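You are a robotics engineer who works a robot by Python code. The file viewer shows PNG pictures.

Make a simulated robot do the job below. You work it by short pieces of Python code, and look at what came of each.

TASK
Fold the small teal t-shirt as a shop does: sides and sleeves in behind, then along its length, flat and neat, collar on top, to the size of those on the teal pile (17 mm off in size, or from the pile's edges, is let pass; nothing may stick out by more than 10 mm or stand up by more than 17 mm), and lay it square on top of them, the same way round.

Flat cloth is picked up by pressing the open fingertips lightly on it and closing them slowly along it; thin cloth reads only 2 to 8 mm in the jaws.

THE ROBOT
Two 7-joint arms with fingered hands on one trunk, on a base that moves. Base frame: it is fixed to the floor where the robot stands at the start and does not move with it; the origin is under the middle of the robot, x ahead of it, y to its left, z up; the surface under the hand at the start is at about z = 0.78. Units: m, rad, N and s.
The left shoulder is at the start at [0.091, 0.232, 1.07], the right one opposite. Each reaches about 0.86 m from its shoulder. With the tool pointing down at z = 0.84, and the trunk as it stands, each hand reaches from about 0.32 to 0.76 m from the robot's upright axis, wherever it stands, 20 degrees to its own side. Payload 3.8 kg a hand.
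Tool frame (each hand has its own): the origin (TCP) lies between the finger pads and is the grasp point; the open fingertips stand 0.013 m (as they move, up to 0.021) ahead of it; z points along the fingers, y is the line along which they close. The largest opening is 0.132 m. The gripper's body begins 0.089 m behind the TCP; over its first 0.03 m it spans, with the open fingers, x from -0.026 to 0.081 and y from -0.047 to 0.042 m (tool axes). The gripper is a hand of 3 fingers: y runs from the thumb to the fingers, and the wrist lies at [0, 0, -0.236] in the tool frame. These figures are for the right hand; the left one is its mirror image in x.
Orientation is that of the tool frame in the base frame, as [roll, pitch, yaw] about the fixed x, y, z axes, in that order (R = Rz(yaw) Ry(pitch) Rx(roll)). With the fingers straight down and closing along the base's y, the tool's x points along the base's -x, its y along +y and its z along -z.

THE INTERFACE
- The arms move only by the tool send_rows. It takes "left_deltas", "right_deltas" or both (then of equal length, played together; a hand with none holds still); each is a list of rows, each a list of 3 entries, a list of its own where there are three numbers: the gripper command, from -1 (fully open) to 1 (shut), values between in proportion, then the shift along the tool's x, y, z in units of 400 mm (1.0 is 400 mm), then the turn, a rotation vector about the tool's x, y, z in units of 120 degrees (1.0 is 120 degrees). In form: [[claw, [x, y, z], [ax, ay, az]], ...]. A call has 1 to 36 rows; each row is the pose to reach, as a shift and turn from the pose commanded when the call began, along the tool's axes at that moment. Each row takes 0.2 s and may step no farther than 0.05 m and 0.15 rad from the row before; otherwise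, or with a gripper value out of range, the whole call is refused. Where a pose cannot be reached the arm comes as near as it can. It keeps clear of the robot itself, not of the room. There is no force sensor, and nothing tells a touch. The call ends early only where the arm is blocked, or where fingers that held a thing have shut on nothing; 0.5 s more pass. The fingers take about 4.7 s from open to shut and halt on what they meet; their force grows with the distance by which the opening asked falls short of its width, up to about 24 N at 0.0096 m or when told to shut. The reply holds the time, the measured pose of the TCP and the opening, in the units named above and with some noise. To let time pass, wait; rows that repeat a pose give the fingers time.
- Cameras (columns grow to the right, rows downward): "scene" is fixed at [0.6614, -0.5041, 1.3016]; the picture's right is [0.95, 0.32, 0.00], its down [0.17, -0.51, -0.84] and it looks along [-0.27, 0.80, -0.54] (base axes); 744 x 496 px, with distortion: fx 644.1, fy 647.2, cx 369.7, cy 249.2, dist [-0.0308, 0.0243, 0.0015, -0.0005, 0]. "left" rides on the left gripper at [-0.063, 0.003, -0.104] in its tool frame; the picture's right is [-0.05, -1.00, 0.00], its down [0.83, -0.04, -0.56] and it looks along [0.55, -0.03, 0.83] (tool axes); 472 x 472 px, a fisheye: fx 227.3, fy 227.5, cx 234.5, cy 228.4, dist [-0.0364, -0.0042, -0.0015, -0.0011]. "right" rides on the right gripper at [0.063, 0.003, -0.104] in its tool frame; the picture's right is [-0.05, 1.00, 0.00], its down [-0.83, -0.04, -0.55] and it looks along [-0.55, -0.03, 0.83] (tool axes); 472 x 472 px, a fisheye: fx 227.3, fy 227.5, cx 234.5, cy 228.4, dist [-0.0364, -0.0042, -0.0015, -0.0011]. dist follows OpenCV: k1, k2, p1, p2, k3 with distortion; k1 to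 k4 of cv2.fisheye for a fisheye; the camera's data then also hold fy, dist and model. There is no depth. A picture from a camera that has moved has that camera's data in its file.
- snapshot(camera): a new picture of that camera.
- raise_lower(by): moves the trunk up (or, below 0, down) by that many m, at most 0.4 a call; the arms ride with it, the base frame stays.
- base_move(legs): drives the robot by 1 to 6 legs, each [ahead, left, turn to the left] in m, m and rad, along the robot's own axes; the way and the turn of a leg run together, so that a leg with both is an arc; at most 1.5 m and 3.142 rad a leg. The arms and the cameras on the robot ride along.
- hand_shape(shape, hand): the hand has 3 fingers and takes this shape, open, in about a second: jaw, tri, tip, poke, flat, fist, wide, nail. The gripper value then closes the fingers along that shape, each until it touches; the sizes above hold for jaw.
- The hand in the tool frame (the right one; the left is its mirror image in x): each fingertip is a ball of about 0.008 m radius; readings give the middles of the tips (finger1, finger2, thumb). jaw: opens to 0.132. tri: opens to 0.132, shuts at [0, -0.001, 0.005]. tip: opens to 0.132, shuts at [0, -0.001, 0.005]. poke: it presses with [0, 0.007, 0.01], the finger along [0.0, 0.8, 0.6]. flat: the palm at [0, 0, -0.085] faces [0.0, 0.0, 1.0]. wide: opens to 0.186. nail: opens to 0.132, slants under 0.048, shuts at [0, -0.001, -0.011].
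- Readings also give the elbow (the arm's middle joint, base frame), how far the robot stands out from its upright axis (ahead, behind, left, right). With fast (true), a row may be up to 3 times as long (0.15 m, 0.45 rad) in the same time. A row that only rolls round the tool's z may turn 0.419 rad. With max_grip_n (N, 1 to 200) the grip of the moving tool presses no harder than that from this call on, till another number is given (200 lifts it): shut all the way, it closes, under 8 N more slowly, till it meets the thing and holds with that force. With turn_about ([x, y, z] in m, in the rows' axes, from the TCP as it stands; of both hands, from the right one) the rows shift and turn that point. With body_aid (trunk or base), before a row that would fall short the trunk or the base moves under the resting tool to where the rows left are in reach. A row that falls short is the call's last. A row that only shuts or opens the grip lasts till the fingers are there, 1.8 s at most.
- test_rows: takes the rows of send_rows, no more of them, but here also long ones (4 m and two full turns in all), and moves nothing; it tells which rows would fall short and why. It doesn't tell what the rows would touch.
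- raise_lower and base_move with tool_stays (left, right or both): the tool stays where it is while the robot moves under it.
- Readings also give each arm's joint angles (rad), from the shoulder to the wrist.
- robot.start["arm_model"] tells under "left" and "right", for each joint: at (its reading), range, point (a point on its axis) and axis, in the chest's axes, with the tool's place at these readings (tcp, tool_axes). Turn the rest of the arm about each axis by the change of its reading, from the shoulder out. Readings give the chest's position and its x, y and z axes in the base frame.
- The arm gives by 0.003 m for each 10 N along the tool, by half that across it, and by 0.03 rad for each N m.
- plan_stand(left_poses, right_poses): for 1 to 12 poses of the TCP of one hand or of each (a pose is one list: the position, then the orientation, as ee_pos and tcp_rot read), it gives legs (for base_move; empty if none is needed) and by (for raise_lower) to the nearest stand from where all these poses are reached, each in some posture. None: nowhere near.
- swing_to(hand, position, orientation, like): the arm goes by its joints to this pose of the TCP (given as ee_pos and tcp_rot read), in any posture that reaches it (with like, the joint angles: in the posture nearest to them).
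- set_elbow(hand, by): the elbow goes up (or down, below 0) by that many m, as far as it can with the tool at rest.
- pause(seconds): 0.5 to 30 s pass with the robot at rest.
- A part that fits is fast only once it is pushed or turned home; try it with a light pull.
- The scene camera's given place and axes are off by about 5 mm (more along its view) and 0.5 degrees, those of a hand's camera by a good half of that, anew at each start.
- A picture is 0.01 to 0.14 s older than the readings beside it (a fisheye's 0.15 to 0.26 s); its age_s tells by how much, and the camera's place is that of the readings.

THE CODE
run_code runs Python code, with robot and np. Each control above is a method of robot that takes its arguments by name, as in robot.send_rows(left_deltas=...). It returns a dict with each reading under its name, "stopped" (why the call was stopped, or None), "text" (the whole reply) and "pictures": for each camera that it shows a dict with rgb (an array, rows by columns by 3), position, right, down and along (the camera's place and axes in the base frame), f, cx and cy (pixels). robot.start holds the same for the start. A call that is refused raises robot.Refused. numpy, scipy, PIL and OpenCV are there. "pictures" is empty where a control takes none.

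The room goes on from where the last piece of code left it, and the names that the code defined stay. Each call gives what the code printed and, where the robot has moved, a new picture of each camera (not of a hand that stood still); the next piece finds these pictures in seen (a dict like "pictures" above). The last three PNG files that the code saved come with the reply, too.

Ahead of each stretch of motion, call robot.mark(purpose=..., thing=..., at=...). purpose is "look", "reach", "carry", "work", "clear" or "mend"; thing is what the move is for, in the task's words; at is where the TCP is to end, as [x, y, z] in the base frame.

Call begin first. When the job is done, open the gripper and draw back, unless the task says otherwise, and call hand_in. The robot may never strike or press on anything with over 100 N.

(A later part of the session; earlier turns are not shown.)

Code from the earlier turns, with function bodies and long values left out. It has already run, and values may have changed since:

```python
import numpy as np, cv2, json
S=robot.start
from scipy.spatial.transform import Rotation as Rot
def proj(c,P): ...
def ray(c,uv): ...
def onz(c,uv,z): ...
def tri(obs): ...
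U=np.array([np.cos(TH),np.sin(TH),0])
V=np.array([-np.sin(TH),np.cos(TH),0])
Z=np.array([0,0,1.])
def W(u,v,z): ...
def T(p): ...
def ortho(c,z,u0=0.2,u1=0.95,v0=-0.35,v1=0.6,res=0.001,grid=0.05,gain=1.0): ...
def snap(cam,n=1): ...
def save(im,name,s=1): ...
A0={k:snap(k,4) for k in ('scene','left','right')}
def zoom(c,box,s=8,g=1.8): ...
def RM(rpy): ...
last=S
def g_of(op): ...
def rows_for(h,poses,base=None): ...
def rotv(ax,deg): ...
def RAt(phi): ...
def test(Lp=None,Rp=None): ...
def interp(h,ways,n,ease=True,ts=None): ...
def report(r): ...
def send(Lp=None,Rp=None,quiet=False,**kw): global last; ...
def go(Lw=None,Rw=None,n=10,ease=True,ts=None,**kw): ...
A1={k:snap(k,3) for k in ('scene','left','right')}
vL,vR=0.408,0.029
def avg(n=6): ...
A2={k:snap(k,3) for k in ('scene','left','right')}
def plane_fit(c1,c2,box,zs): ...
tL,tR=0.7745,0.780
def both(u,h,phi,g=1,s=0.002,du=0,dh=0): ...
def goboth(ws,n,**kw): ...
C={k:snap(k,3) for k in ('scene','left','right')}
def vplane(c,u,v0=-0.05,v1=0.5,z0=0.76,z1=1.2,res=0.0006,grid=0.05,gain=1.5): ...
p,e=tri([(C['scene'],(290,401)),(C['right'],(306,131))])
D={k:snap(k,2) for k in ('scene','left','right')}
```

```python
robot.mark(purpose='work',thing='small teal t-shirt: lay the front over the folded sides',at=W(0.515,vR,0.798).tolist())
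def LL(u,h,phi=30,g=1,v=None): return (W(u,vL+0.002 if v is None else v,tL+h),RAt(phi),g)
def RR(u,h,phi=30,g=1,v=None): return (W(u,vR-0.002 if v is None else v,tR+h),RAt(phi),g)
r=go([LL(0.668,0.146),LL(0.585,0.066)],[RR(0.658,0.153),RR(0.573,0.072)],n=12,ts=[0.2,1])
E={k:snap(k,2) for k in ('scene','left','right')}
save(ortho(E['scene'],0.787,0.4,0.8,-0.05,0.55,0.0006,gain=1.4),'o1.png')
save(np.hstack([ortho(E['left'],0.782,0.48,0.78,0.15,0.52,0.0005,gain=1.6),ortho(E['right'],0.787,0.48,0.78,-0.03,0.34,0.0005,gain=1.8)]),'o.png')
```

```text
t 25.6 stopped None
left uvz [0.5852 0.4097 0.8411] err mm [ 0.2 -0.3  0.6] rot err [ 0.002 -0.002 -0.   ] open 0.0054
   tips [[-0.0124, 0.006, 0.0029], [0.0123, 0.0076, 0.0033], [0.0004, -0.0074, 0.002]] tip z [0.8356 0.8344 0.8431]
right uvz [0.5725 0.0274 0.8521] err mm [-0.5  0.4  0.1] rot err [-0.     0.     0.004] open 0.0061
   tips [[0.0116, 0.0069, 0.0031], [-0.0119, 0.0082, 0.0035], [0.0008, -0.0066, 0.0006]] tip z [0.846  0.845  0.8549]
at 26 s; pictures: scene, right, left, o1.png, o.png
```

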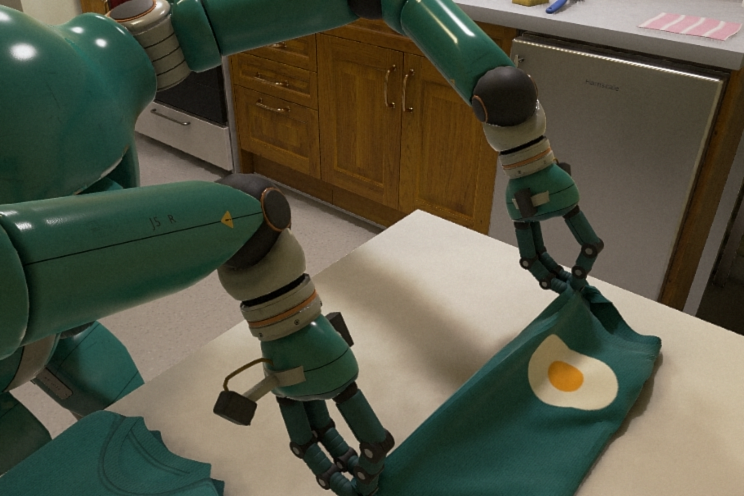

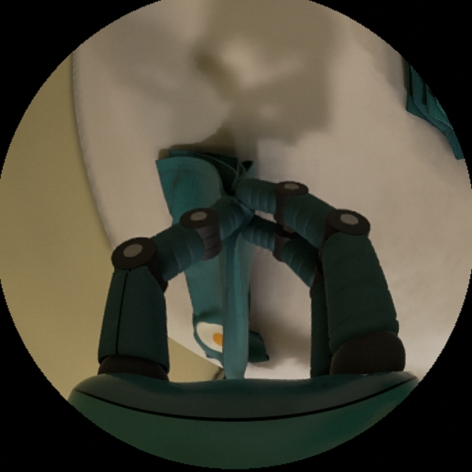

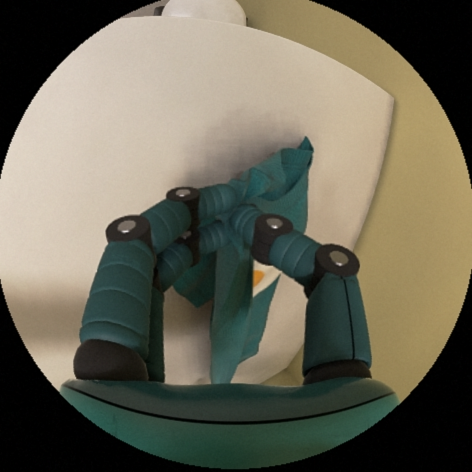

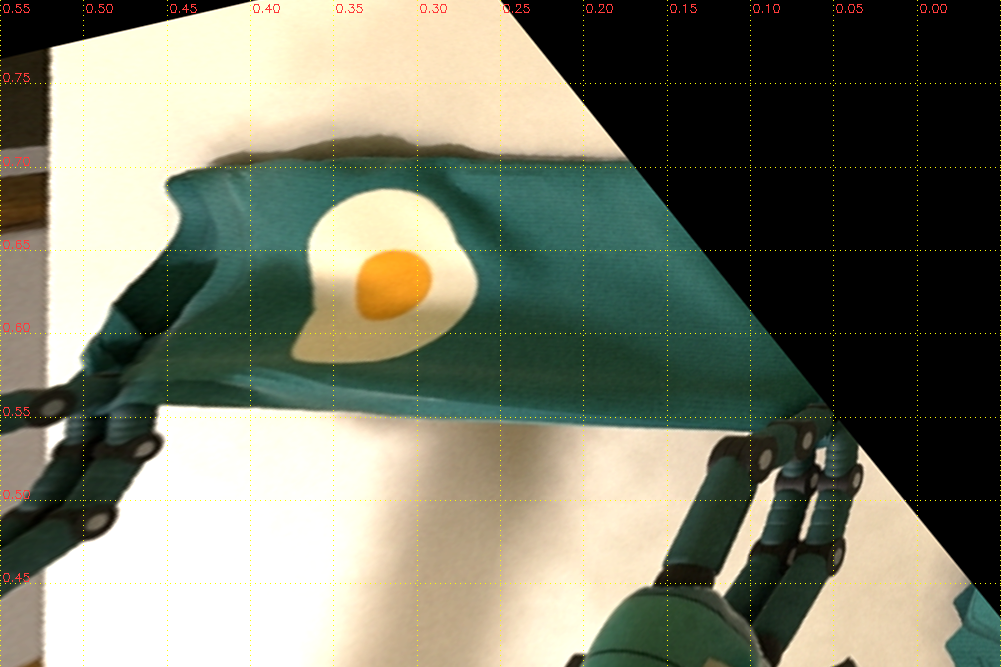

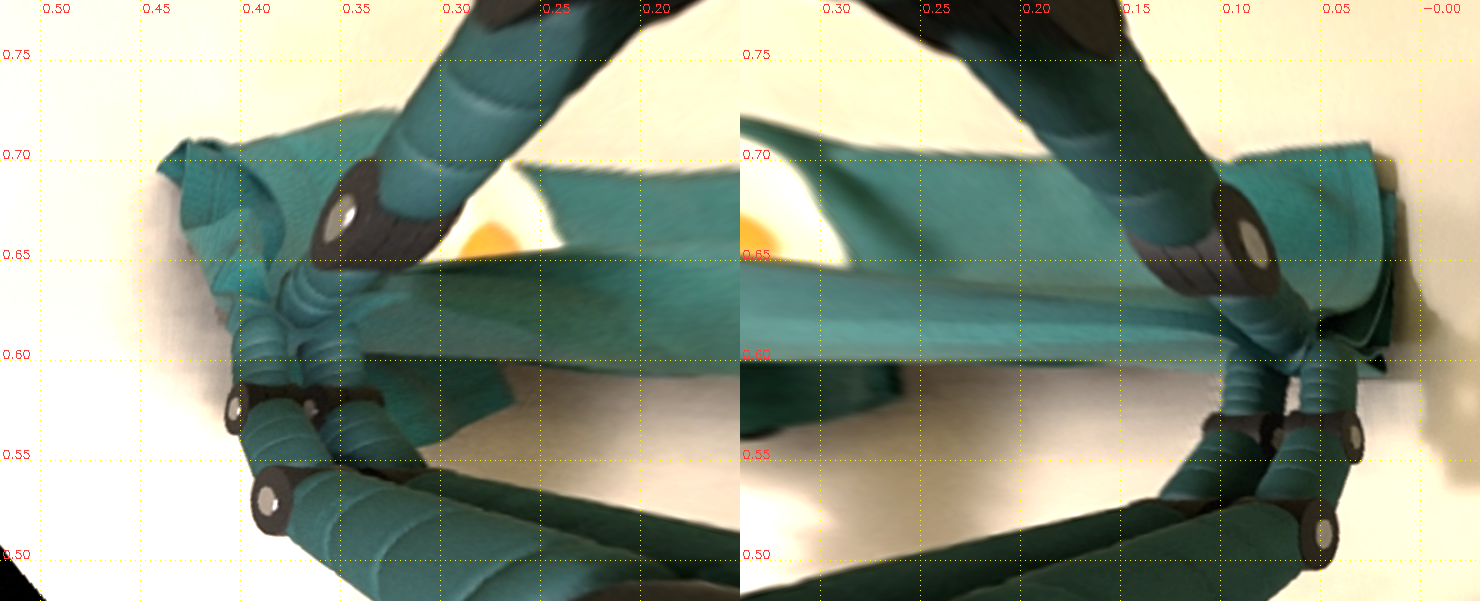

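```python
save(np.hstack([zoom(E['right'],(140,130,300,390),4,2.0),zoom(E['left'],(160,120,330,380),4,1.8)]),'z.png')
save(zoom(E['scene'],(440,260,690,496),4,1.8),'z2.png')
```

```text
at 26 s; pictures: z.png, z2.png
```

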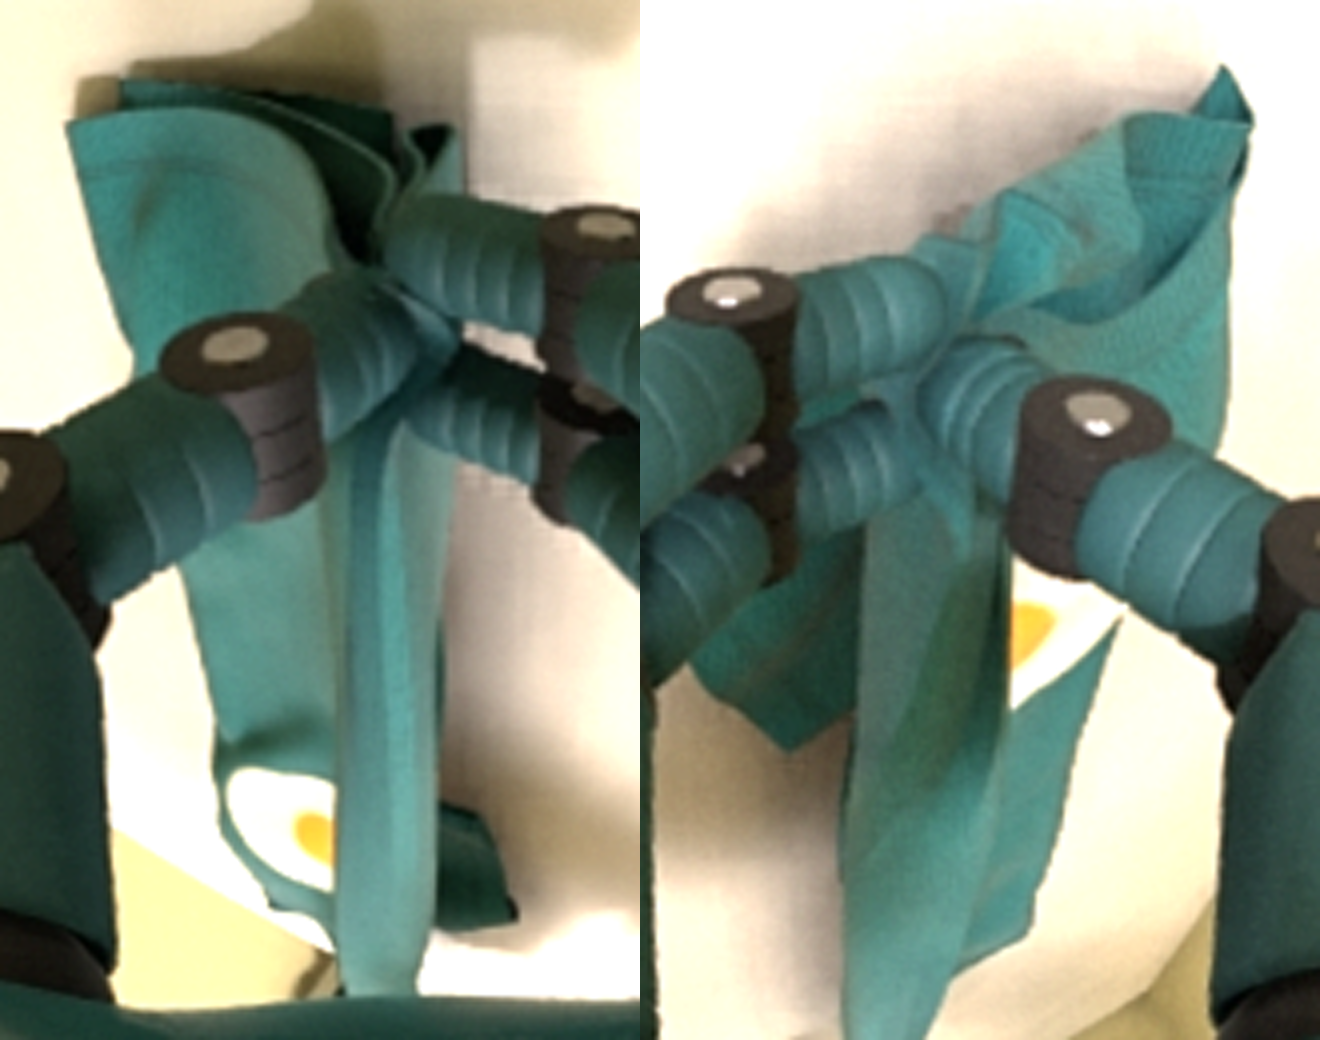

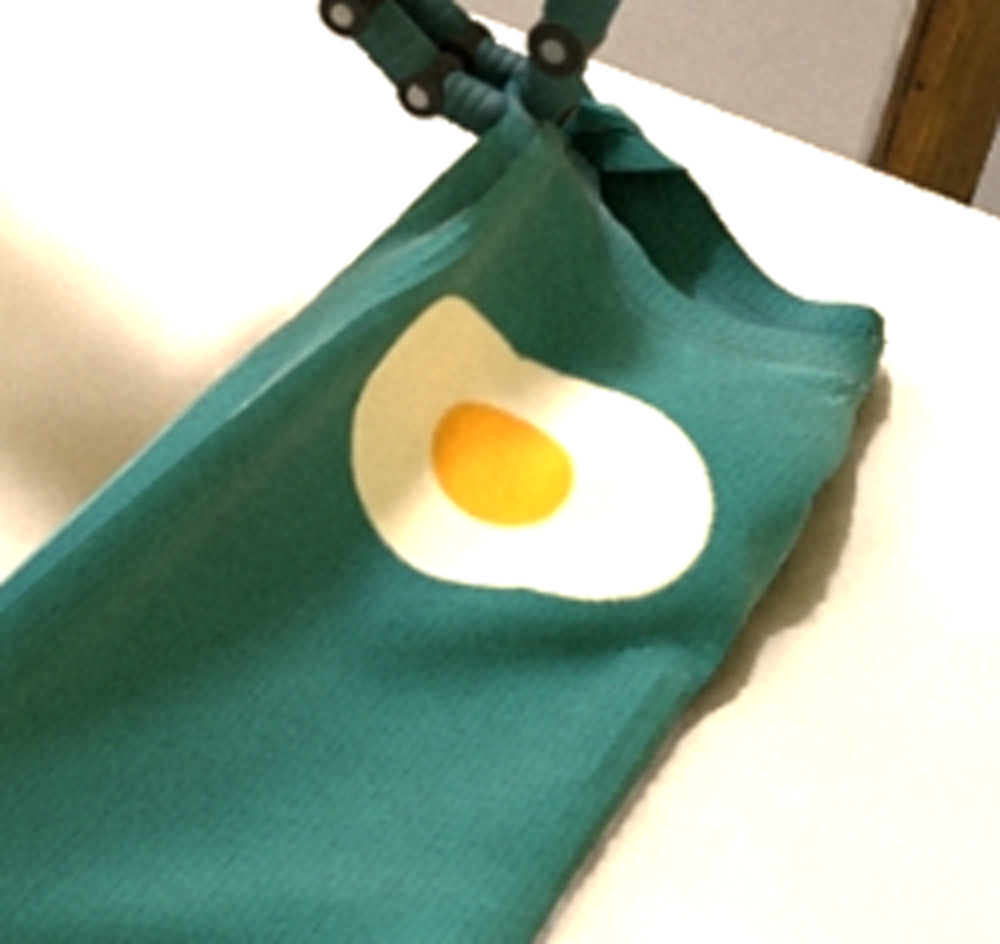

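```python
r=go([LL(0.548,0.040),LL(0.526,0.021)],[RR(0.540,0.043),RR(0.516,0.021)],n=8,ts=[0.55,1])
F={k:snap(k,2) for k in ('scene','left','right')}
save(ortho(F['scene'],0.789,0.4,0.8,-0.05,0.55,0.0006,gain=1.4),'o1.png')
save(np.hstack([ortho(F['left'],0.784,0.46,0.76,0.15,0.52,0.0005,gain=1.6),ortho(F['right'],0.789,0.46,0.76,-0.03,0.34,0.0005,gain=1.8)]),'o.png')
save(zoom(F['scene'],(400,260,690,496),4,1.8),'z2.png')
```

```text
t 27.9 stopped None
left uvz [0.526  0.4096 0.7961] err mm [-0.  -0.4  0.6] rot err [ 0.002  0.    -0.001] open 0.0054
   tips [[-0.0124, 0.006, 0.0029], [0.0123, 0.0076, 0.0033], [0.0004, -0.0074, 0.002]] tip z [0.7906 0.7894 0.7981]
right uvz [0.5154 0.0271 0.801 ] err mm [-0.6  0.1  0. ] rot err [-0.     0.002  0.004] open 0.0061
   tips [[0.0116, 0.0069, 0.0031], [-0.0119, 0.0082, 0.0035], [0.0008, -0.0066, 0.0006]] tip z [0.7949 0.7939 0.8038]
at 28 s; pictures: scene, right, left, o1.png, o.png, z2.png
```

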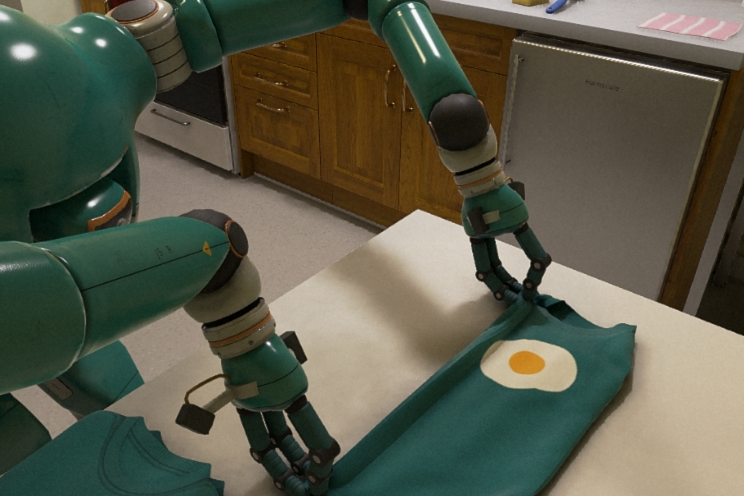

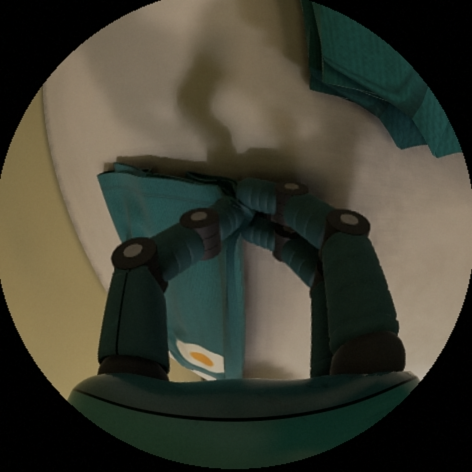

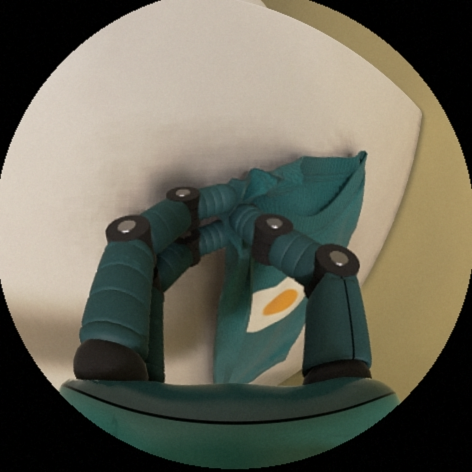

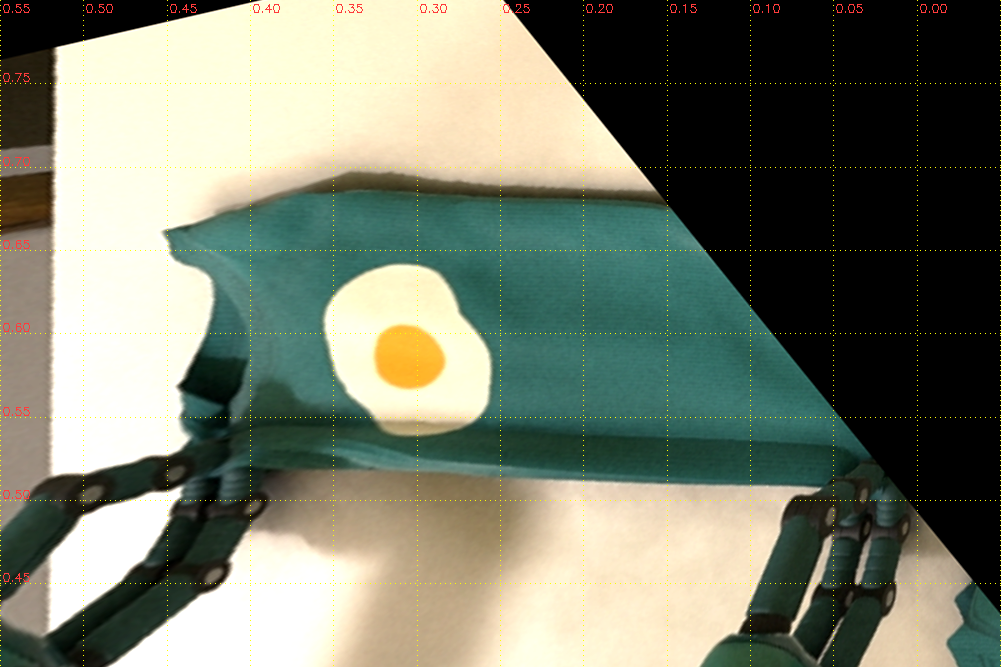

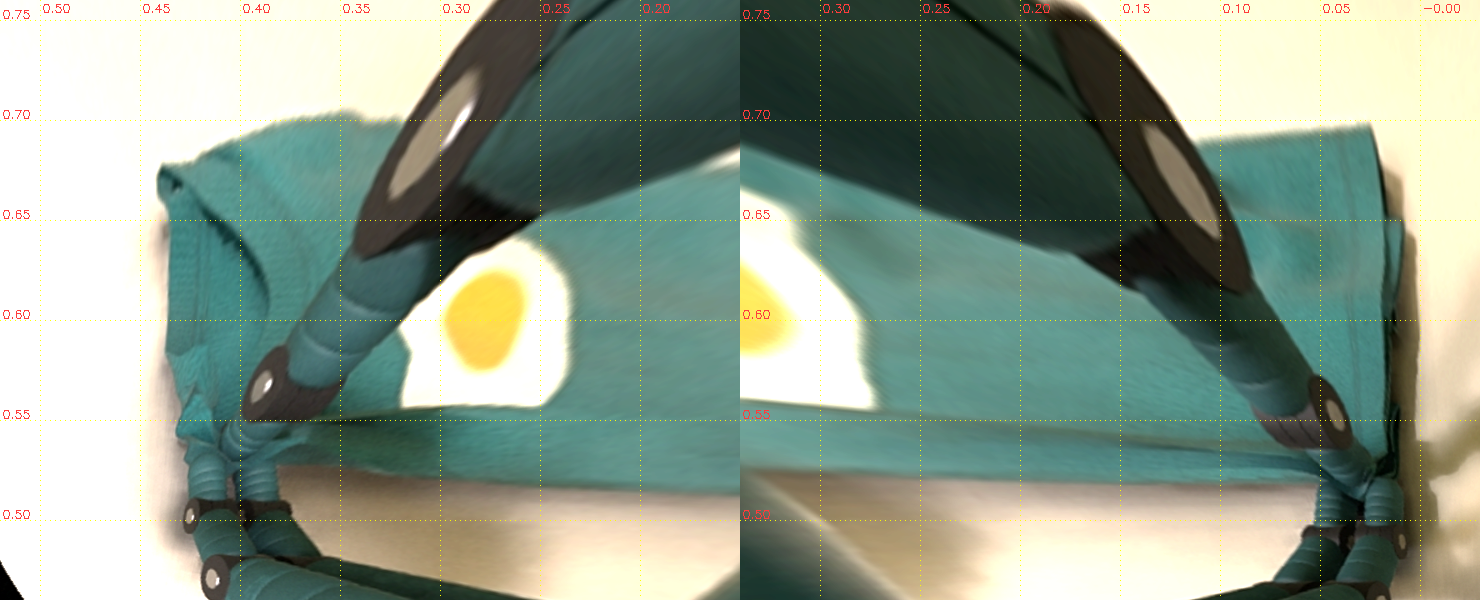

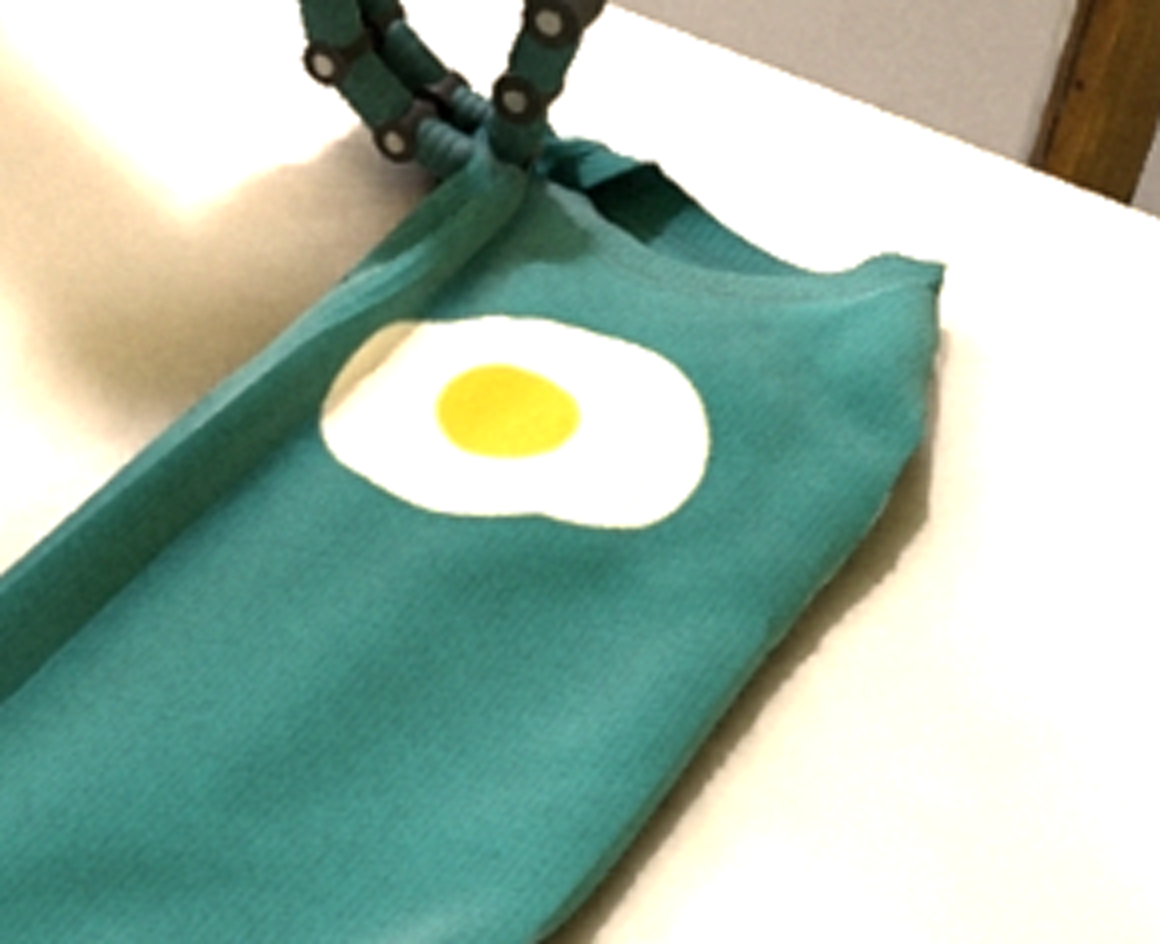

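```python
r=go([LL(0.515,0.020)],[RR(0.514,0.020)],n=2,quiet=True)
robot.mark(purpose='clear',thing='small teal t-shirt, sides folded',at=W(0.47,vR,0.90).tolist())
g2=g_of(0.034)
Lp=[LL(0.514,0.021,g=g_of(0.014)),LL(0.513,0.022,g=g_of(0.02)),LL(0.512,0.023,g=g_of(0.027)),LL(0.510,0.024,g=g2),LL(0.508,0.024,g=g2),LL(0.50,0.025,g=g2),LL(0.49,0.027,g=g2),LL(0.48,0.034,g=g2),LL(0.472,0.05,28,g=g2),LL(0.47,0.075,24,g=g2),LL(0.475,0.10,19,g=g2),LL(0.485,0.125,14,g=g2),LL(0.495,0.14,10,g=g2)]
Rp=[(p-W(0.001,vL+0.002-(vR-0.002),tL-tR),Rm,g_) for p,Rm,g_ in Lp]
r=send(Lp,Rp)
G={k:snap(k,3) for k in ('scene','left','right')}
save(ortho(G['scene'],0.792,0.4,0.8,-0.05,0.55,0.0006,gain=1.4),'o1.png')
save(np.hstack([ortho(G['left'],0.787,0.46,0.76,0.15,0.52,0.0005,gain=1.6),ortho(G['right'],0.79,0.46,0.76,-0.03,0.34,0.0005,gain=1.8)]),'o.png')
save(zoom(G['scene'],(320,260,690,496),4,1.8),'z2.png')
```

```text
t 35.0 stopped None
left uvz [0.4949 0.4088 0.9153] err mm [-0.1 -1.2  0.8] rot err [ 0.002  0.003 -0.001] open 0.0339
   tips [[-0.0121, 0.0255, 0.0048], [0.0116, 0.0247, 0.0043], [0.0, -0.0254, 0.0039]] tip z [0.9062 0.9068 0.9158]
right uvz [0.4933 0.0266 0.9203] err mm [-0.7 -0.4  0.3] rot err [0.005 0.005 0.002] open 0.0342
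   tips [[0.012, 0.0244, 0.0047], [-0.0114, 0.0249, 0.0051], [-0.0002, -0.027, 0.0038]] tip z [0.9115 0.9111 0.9211]
at 35 s; pictures: scene, right, left, o1.png, o.png, z2.png
```

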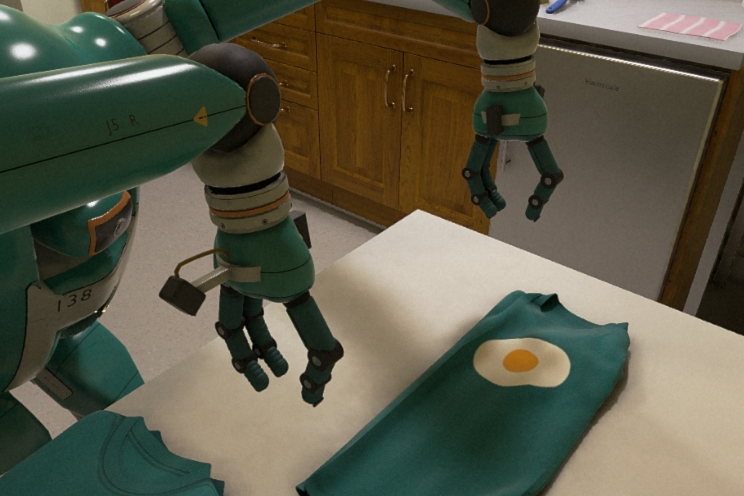

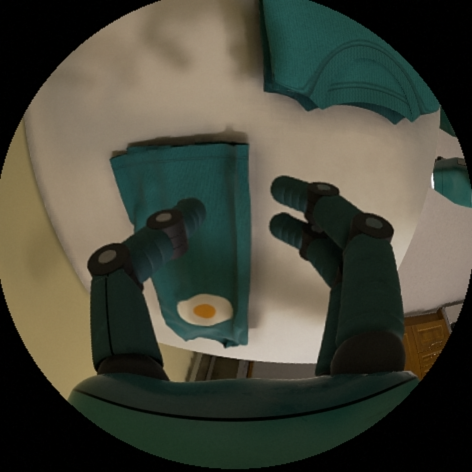

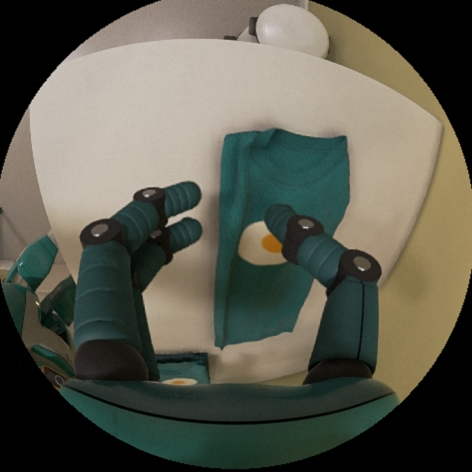

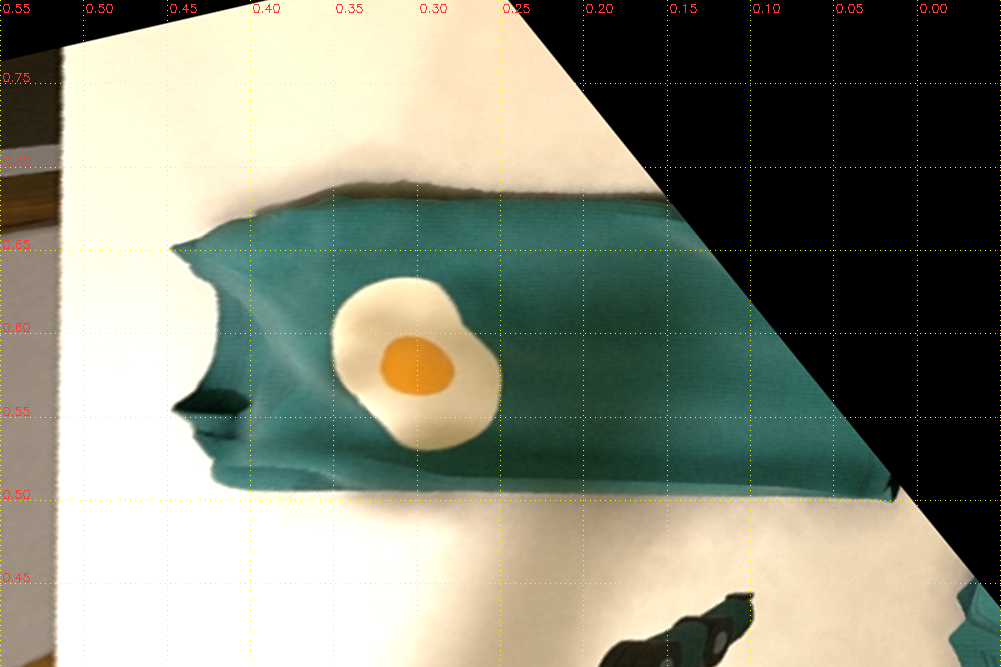

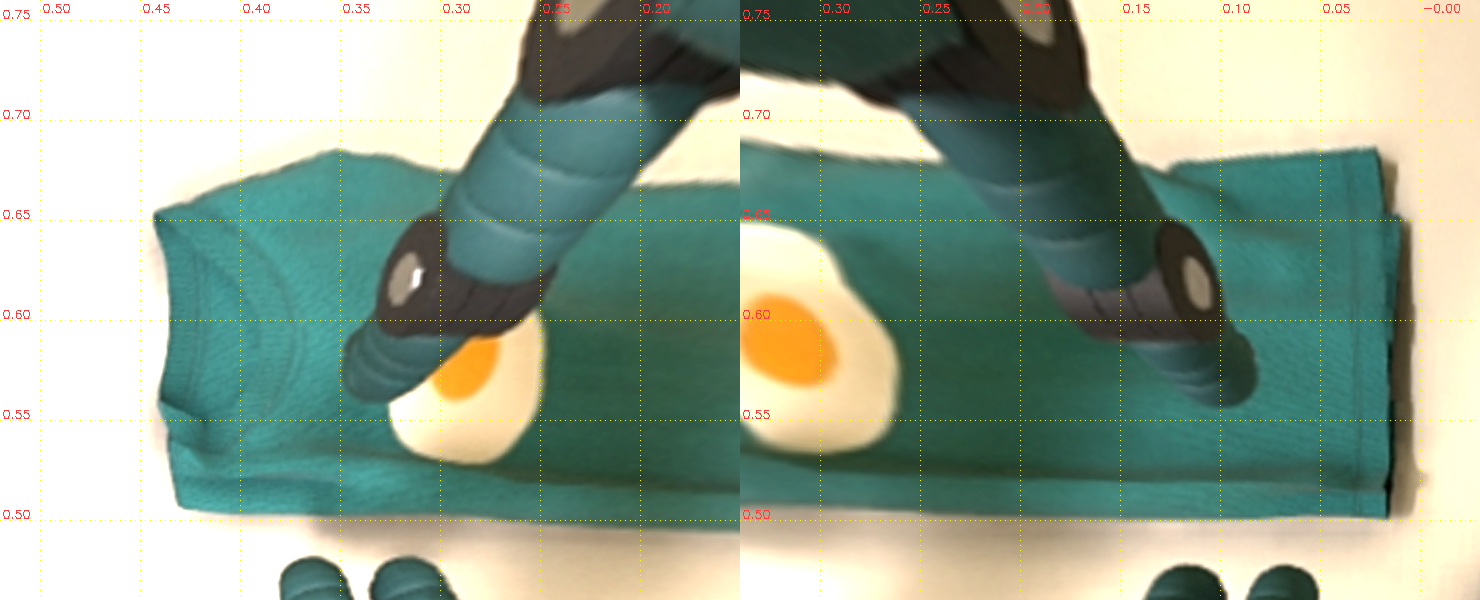

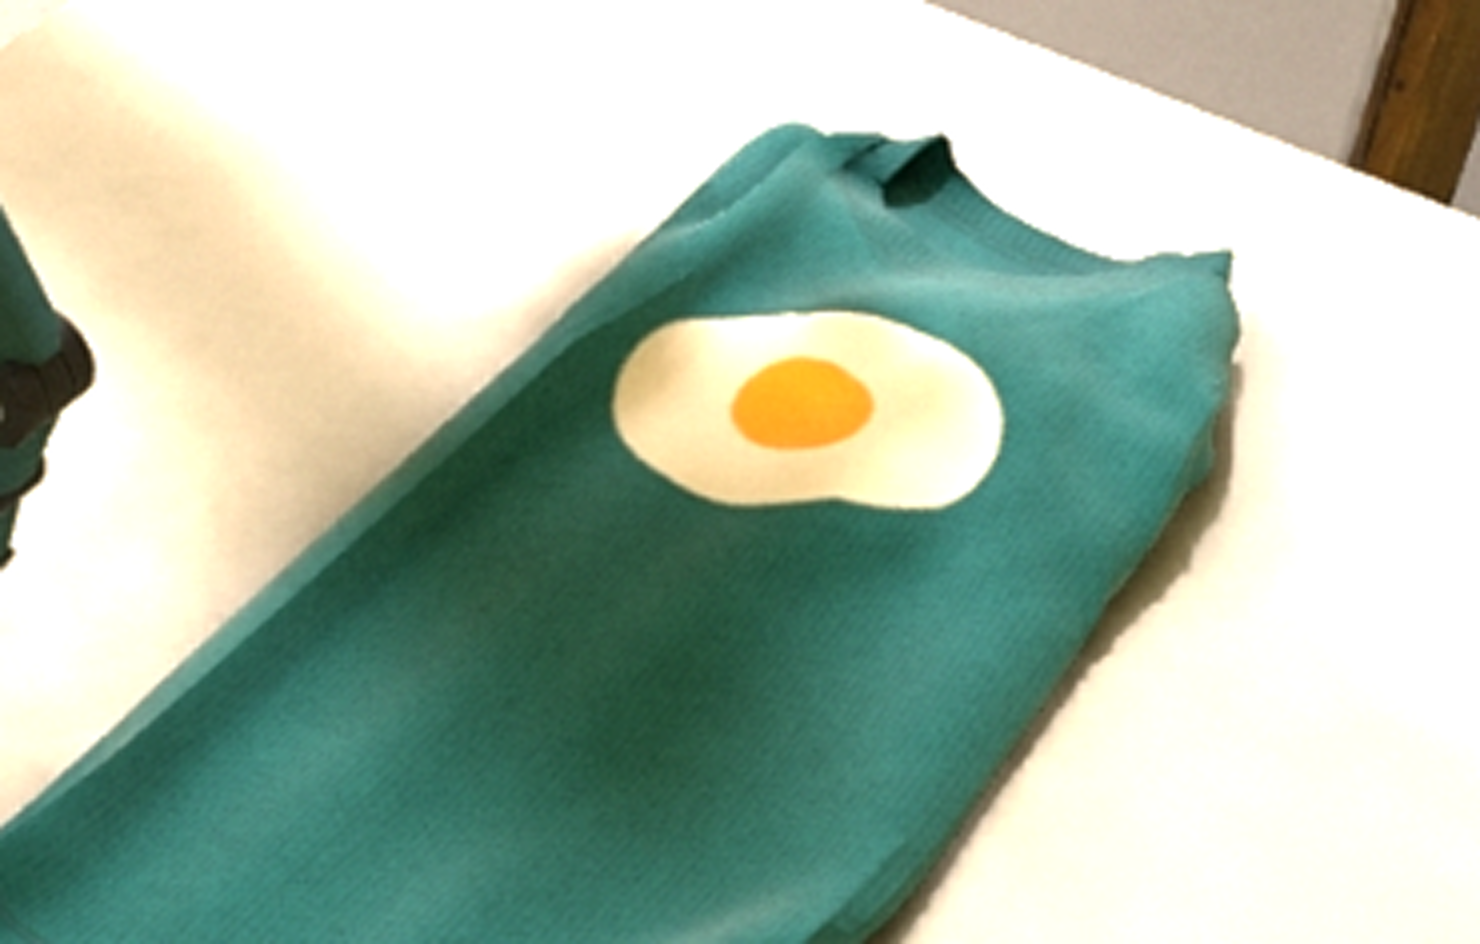

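```python
def yolk(c,box=None):
    a=c['rgb'].astype(float); m=(a[...,0]>1.25*a[...,1])&(a[...,0]>3.0*a[...,2])&(a[...,0]>90)
    if box: 
        mm=np.zeros_like(m); mm[box[1]:box[3],box[0]:box[2]]=1; m&=mm
    n,lab,st,ce=cv2.connectedComponentsWithStats(m.astype(np.uint8)); i=1+st[1:,4].argmax(); return ce[i]
ys=yolk(G['scene'],(450,330,600,400)); yr=yolk(G['right'],(170,290,240,330))
p,e=tri([(G['scene'],ys),(G['right'],yr)]);print('yolk now',T(p),e)
ys0=yolk(A0['scene'],(450,330,600,420)); yr0=yolk(A0['right'],(320,220,360,260)); yl0=yolk(A0['left'],(290,10,340,60))
p,e=tri([(A0['scene'],ys0),(A0['right'],yr0)]);print('yolk flat',T(p),e)
p,e=tri([(A0['scene'],ys0),(A0['left'],yl0)]);print('yolk flat',T(p),e)
for n,o in dict(nneck=[(G['scene'],(556,293.5)),(G['left'],(274,128))],fneck=[(G['scene'],(627.5,323)),(G['left'],(346,136))],
   nneck0=[(A0['scene'],(548,292.5)),(A1['left'],(283,106))],fneck0=[(A0['scene'],(625.5,325)),(A1['left'],(393,135))]).items():
    p,e=tri(o);print(n,np.round(T(p),4),e)
# pile from several right-camera views
yp=[(c,yolk(c,b)) for c,b in ((A0['right'],(120,60,160,100)),(C['right'],(355,20,395,55)),(A0['left'],(410,230,440,260)))]
p,e=tri(yp[:2]);print('pile yolk',T(p),e)
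p,e=tri(yp);print('pile yolk',T(p),e)
save(np.hstack([ortho(c,0.816,0.27,0.52,-0.28,0.02,0.0006,gain=1.8) for c in (A0['right'],C['right'],G['right'])]),'p.png')
save(np.hstack([zoom(G['right'],(255,0,455,130),4,2.2),zoom(A2['right'],(260,0,460,130),4,2.2)]),'z.png')
```

```text
yolk now [0.58249438 0.29399088 0.80109947] [array([ 0.3, -2.4]), array([-0.3, -1.4])]
yolk flat [0.59278436 0.30271957 0.78255486] [array([ 1.8, -2.6]), array([-1. , -1.1])]
yolk flat [0.59093466 0.2979185  0.78056542] [array([-1.8,  0.2]), array([-0.1, -1.1])]
nneck [0.5563 0.4422 0.7948] [array([-0.8,  0.1]), array([ 0.9, -0.3])]
fneck [0.6516 0.4445 0.7922] [array([-1.1,  0.4]), array([ 1.1, -0.3])]
nneck0 [0.5401 0.4583 0.7797] [array([-0.3, -0. ]), array([ 0.5, -0.2])]
fneck0 [0.6471 0.4571 0.7783] [array([-1.3,  0.5]), array([ 1.6, -0.4])]
pile yolk [ 0.39020363 -0.18138325  0.80536964] [array([0.4, 0.5]), array([ 0.4, -0.4])]
pile yolk [ 0.38880359 -0.17682907  0.81681676] [array([ 0.4, -0.1]), array([1.7, 0.2]), array([ 0.8, -1. ])]
at 35 s; pictures: p.png, z.png
```

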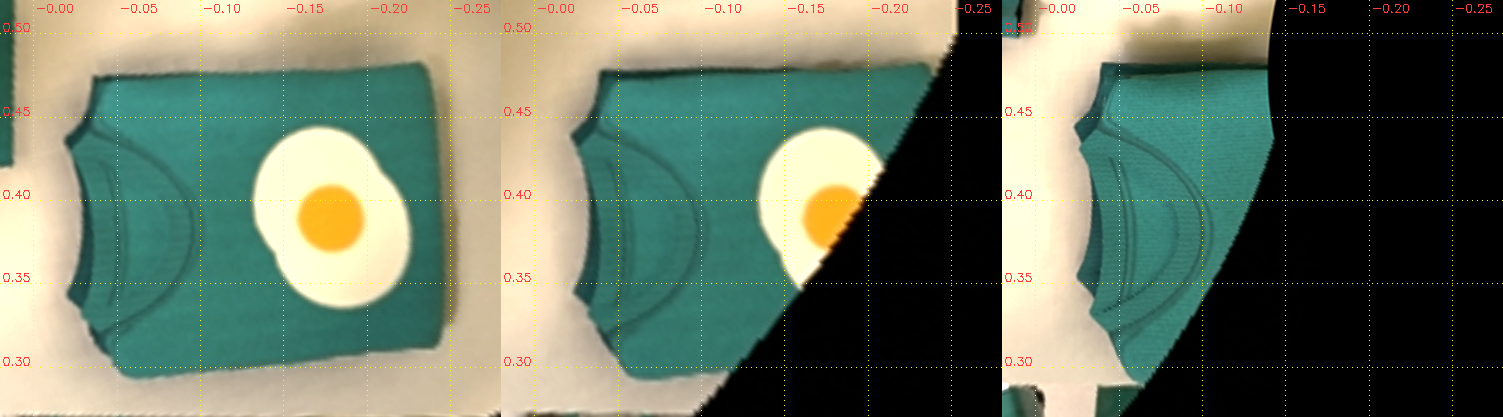

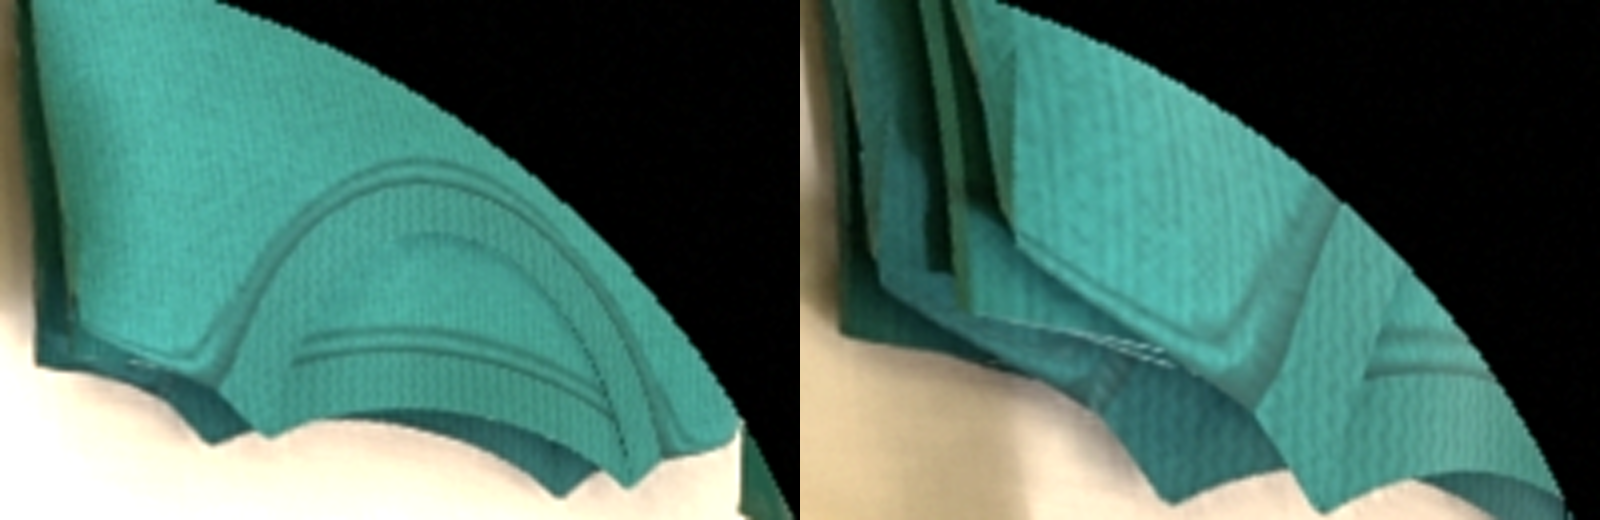

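```python
for n,o in dict(topfar=[(G['right'],(255+270/4,437/4)),(A2['right'],(260+(1325-800)/4,513/4)),(A0['scene'],(843/4,380+338/4))],
  lowfar=[(G['right'],(255+213/4,445/4)),(A2['right'],(260+(1175-800)/4,505/4)),(A0['scene'],(897/4,380+405/4))],
  topnear=[(G['right'],(255+630/4,488/4)),(A1['right'],(220+662/3,398/3)),(A0['scene'],(572/4,380+148/4))],
  lownear=[(G['right'],(255+560/4,498/4)),(A1['right'],(220+597/3,400/3)),(A0['scene'],(640/4,380+205/4))]).items():
    o=[(c,(x-.4,y-.4)) for c,(x,y) in o]
    p,e=tri(o);print(n,np.round(T(p),4),e, np.round(T(tri(o[:2])[0]),4))
AM=S['arm_model']
def fk(h,q,cp,cR):
    m=AM[h]; pts=np.array(m['point']+[m['tcp']],float); ax=np.array(m['axis'],float); Rt=np.array(m['tool_axes']).T.copy()
    for i in range(7):
        Rm=Rot.from_rotvec(ax[i]/np.linalg.norm(ax[i])*(q[i]-m['at'][i])).as_matrix()
        pts[i+1:]=(pts[i+1:]-pts[i])@Rm.T+pts[i]; ax[i+1:]=ax[i+1:]@Rm.T; Rt=Rm@Rt
    return pts@cR.T+cp, cR@Rt
for h in ('left','right'):
    pts,Rt=fk(h,last[h+'_joint angles'],np.array(last['chest position']),np.array(last['chest axes']).T)
    print(h,np.round(T(pts),3).tolist(),np.round(T(last[h+'_ee_pos']),3),np.round(T(last[h+'_elbow']),3),np.round(np.linalg.norm(np.diff(pts,axis=0),axis=1),3))
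print(last['text'])
RB=np.stack([-U,V,-Z],1)
def pose6(p,Rm): return list(map(float,p))+list(map(float,Rot.from_matrix(Rm).as_euler('xyz')))
LP=[pose6(W(0.647,0.228,0.795),RB),pose6(W(0.647,0.228,1.03),RB),pose6(W(0.445,-0.01,1.06),RB),pose6(W(0.45,-0.24,0.845),RB)]
RP=[pose6(W(0.533,0.228,0.80),RB),pose6(W(0.533,0.228,1.03),RB),pose6(W(0.331,-0.01,1.06),RB),pose6(W(0.336,-0.24,0.845),RB)]
print(robot.plan_stand(left_poses=LP,right_poses=RP)['text'])
print(robot.plan_stand(left_poses=LP[:2],right_poses=RP[:2])['text'])
```

```text
topfar [ 0.4291 -0.0259  0.8096] [array([0.2, 0. ]), array([-2.5, -1.7]), array([-0.3, -1.4])] [ 0.4301 -0.0259  0.8131]
lowfar [ 0.4393 -0.0212  0.7883] [array([0.5, 0. ]), array([-1.9, -1.2]), array([ 0. , -0.9])] [ 0.4404 -0.0213  0.7928]
topnear [ 0.329  -0.0322  0.8108] [array([-0.9,  0. ]), array([-1.3, -1.2]), array([-1.2, -2.2])] [ 0.3291 -0.0321  0.8129]
lownear [ 0.3382 -0.0229  0.788 ] [array([-0.3, -0. ]), array([-1.6, -0.9]), array([-1. , -1.9])] [ 0.3403 -0.023   0.7925]
left [[-0.002, 0.185, 1.045], [0.004, 0.25, 1.067], [0.047, 0.33, 1.101], [0.173, 0.504, 1.175], [0.272, 0.49, 1.174], [0.455, 0.408, 1.148], [0.464, 0.408, 1.094], [0.495, 0.409, 0.916]] [0.495 0.409 0.915] [0.173 0.505 1.175] [0.069 0.097 0.228 0.1   0.202 0.055 0.181]
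right [[0.12, -0.141, 1.045], [0.168, -0.186, 1.067], [0.252, -0.22, 1.099], [0.46, -0.273, 1.177], [0.476, -0.174, 1.176], [0.453, 0.025, 1.153], [0.463, 0.026, 1.099], [0.493, 0.027, 0.92]] [0.493 0.027 0.92 ] [ 0.46  -0.272  1.177] [0.069 0.097 0.228 0.1   0.202 0.055 0.181]
time: 35.0
left_ee_pos: [0.6067, 0.2096, 0.9153]
left_tcp_rot: [-2.97, 0.002, -1.93]
left_opening: 0.0339
left_shape: jaw
left_fingertips: [[-0.0121, 0.0255, 0.0048], [0.0116, 0.0247, 0.0043], [0.0, -0.0254, 0.0039]]
left_joint angles: [2.33, 1.199, -1.731, 1.552, -1.286, 1.292, 0.435]
left_elbow: [0.3391, 0.4122, 1.1749]
right_ee_pos: [0.4714, -0.1479, 0.9203]
right_tcp_rot: [-2.972, 0.005, -1.927]
right_opening: 0.0342
right_shape: jaw
right_fingertips: [[0.012, 0.0244, 0.0047], [-0.0114, 0.0249, 0.0051], [-0.0002, -0.027, 0.0038]]
right_joint angles: [2.311, 1.218, -1.52, 2.079, 1.731, -1.475, -1.44]
right_elbow: [0.3352, -0.416, 1.1769]
left joints allow a turn about the tool's z of: [3.491, -2.618]
right joints allow a turn about the tool's z of: [4.363, -1.571]
trunk travel left (down, up): [-0.356, 0.125]
robot x, y, heading: [-0.0007, -0.0006, 0.003]
stands out: [0.66, 0.28, 0.49, 0.49]
chest position: [0.0455, -0.0001, 1.055]
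chest axes: [[0.8782, 0.0001, -0.4783], [0.0, 1.0, 0.0001], [0.4783, -0.0001, 0.8782]]
legs: None
by: None
legs: [[0.225, 0.0, 0.0]]
by: 0.1
at 35 s; pictures: scene
```

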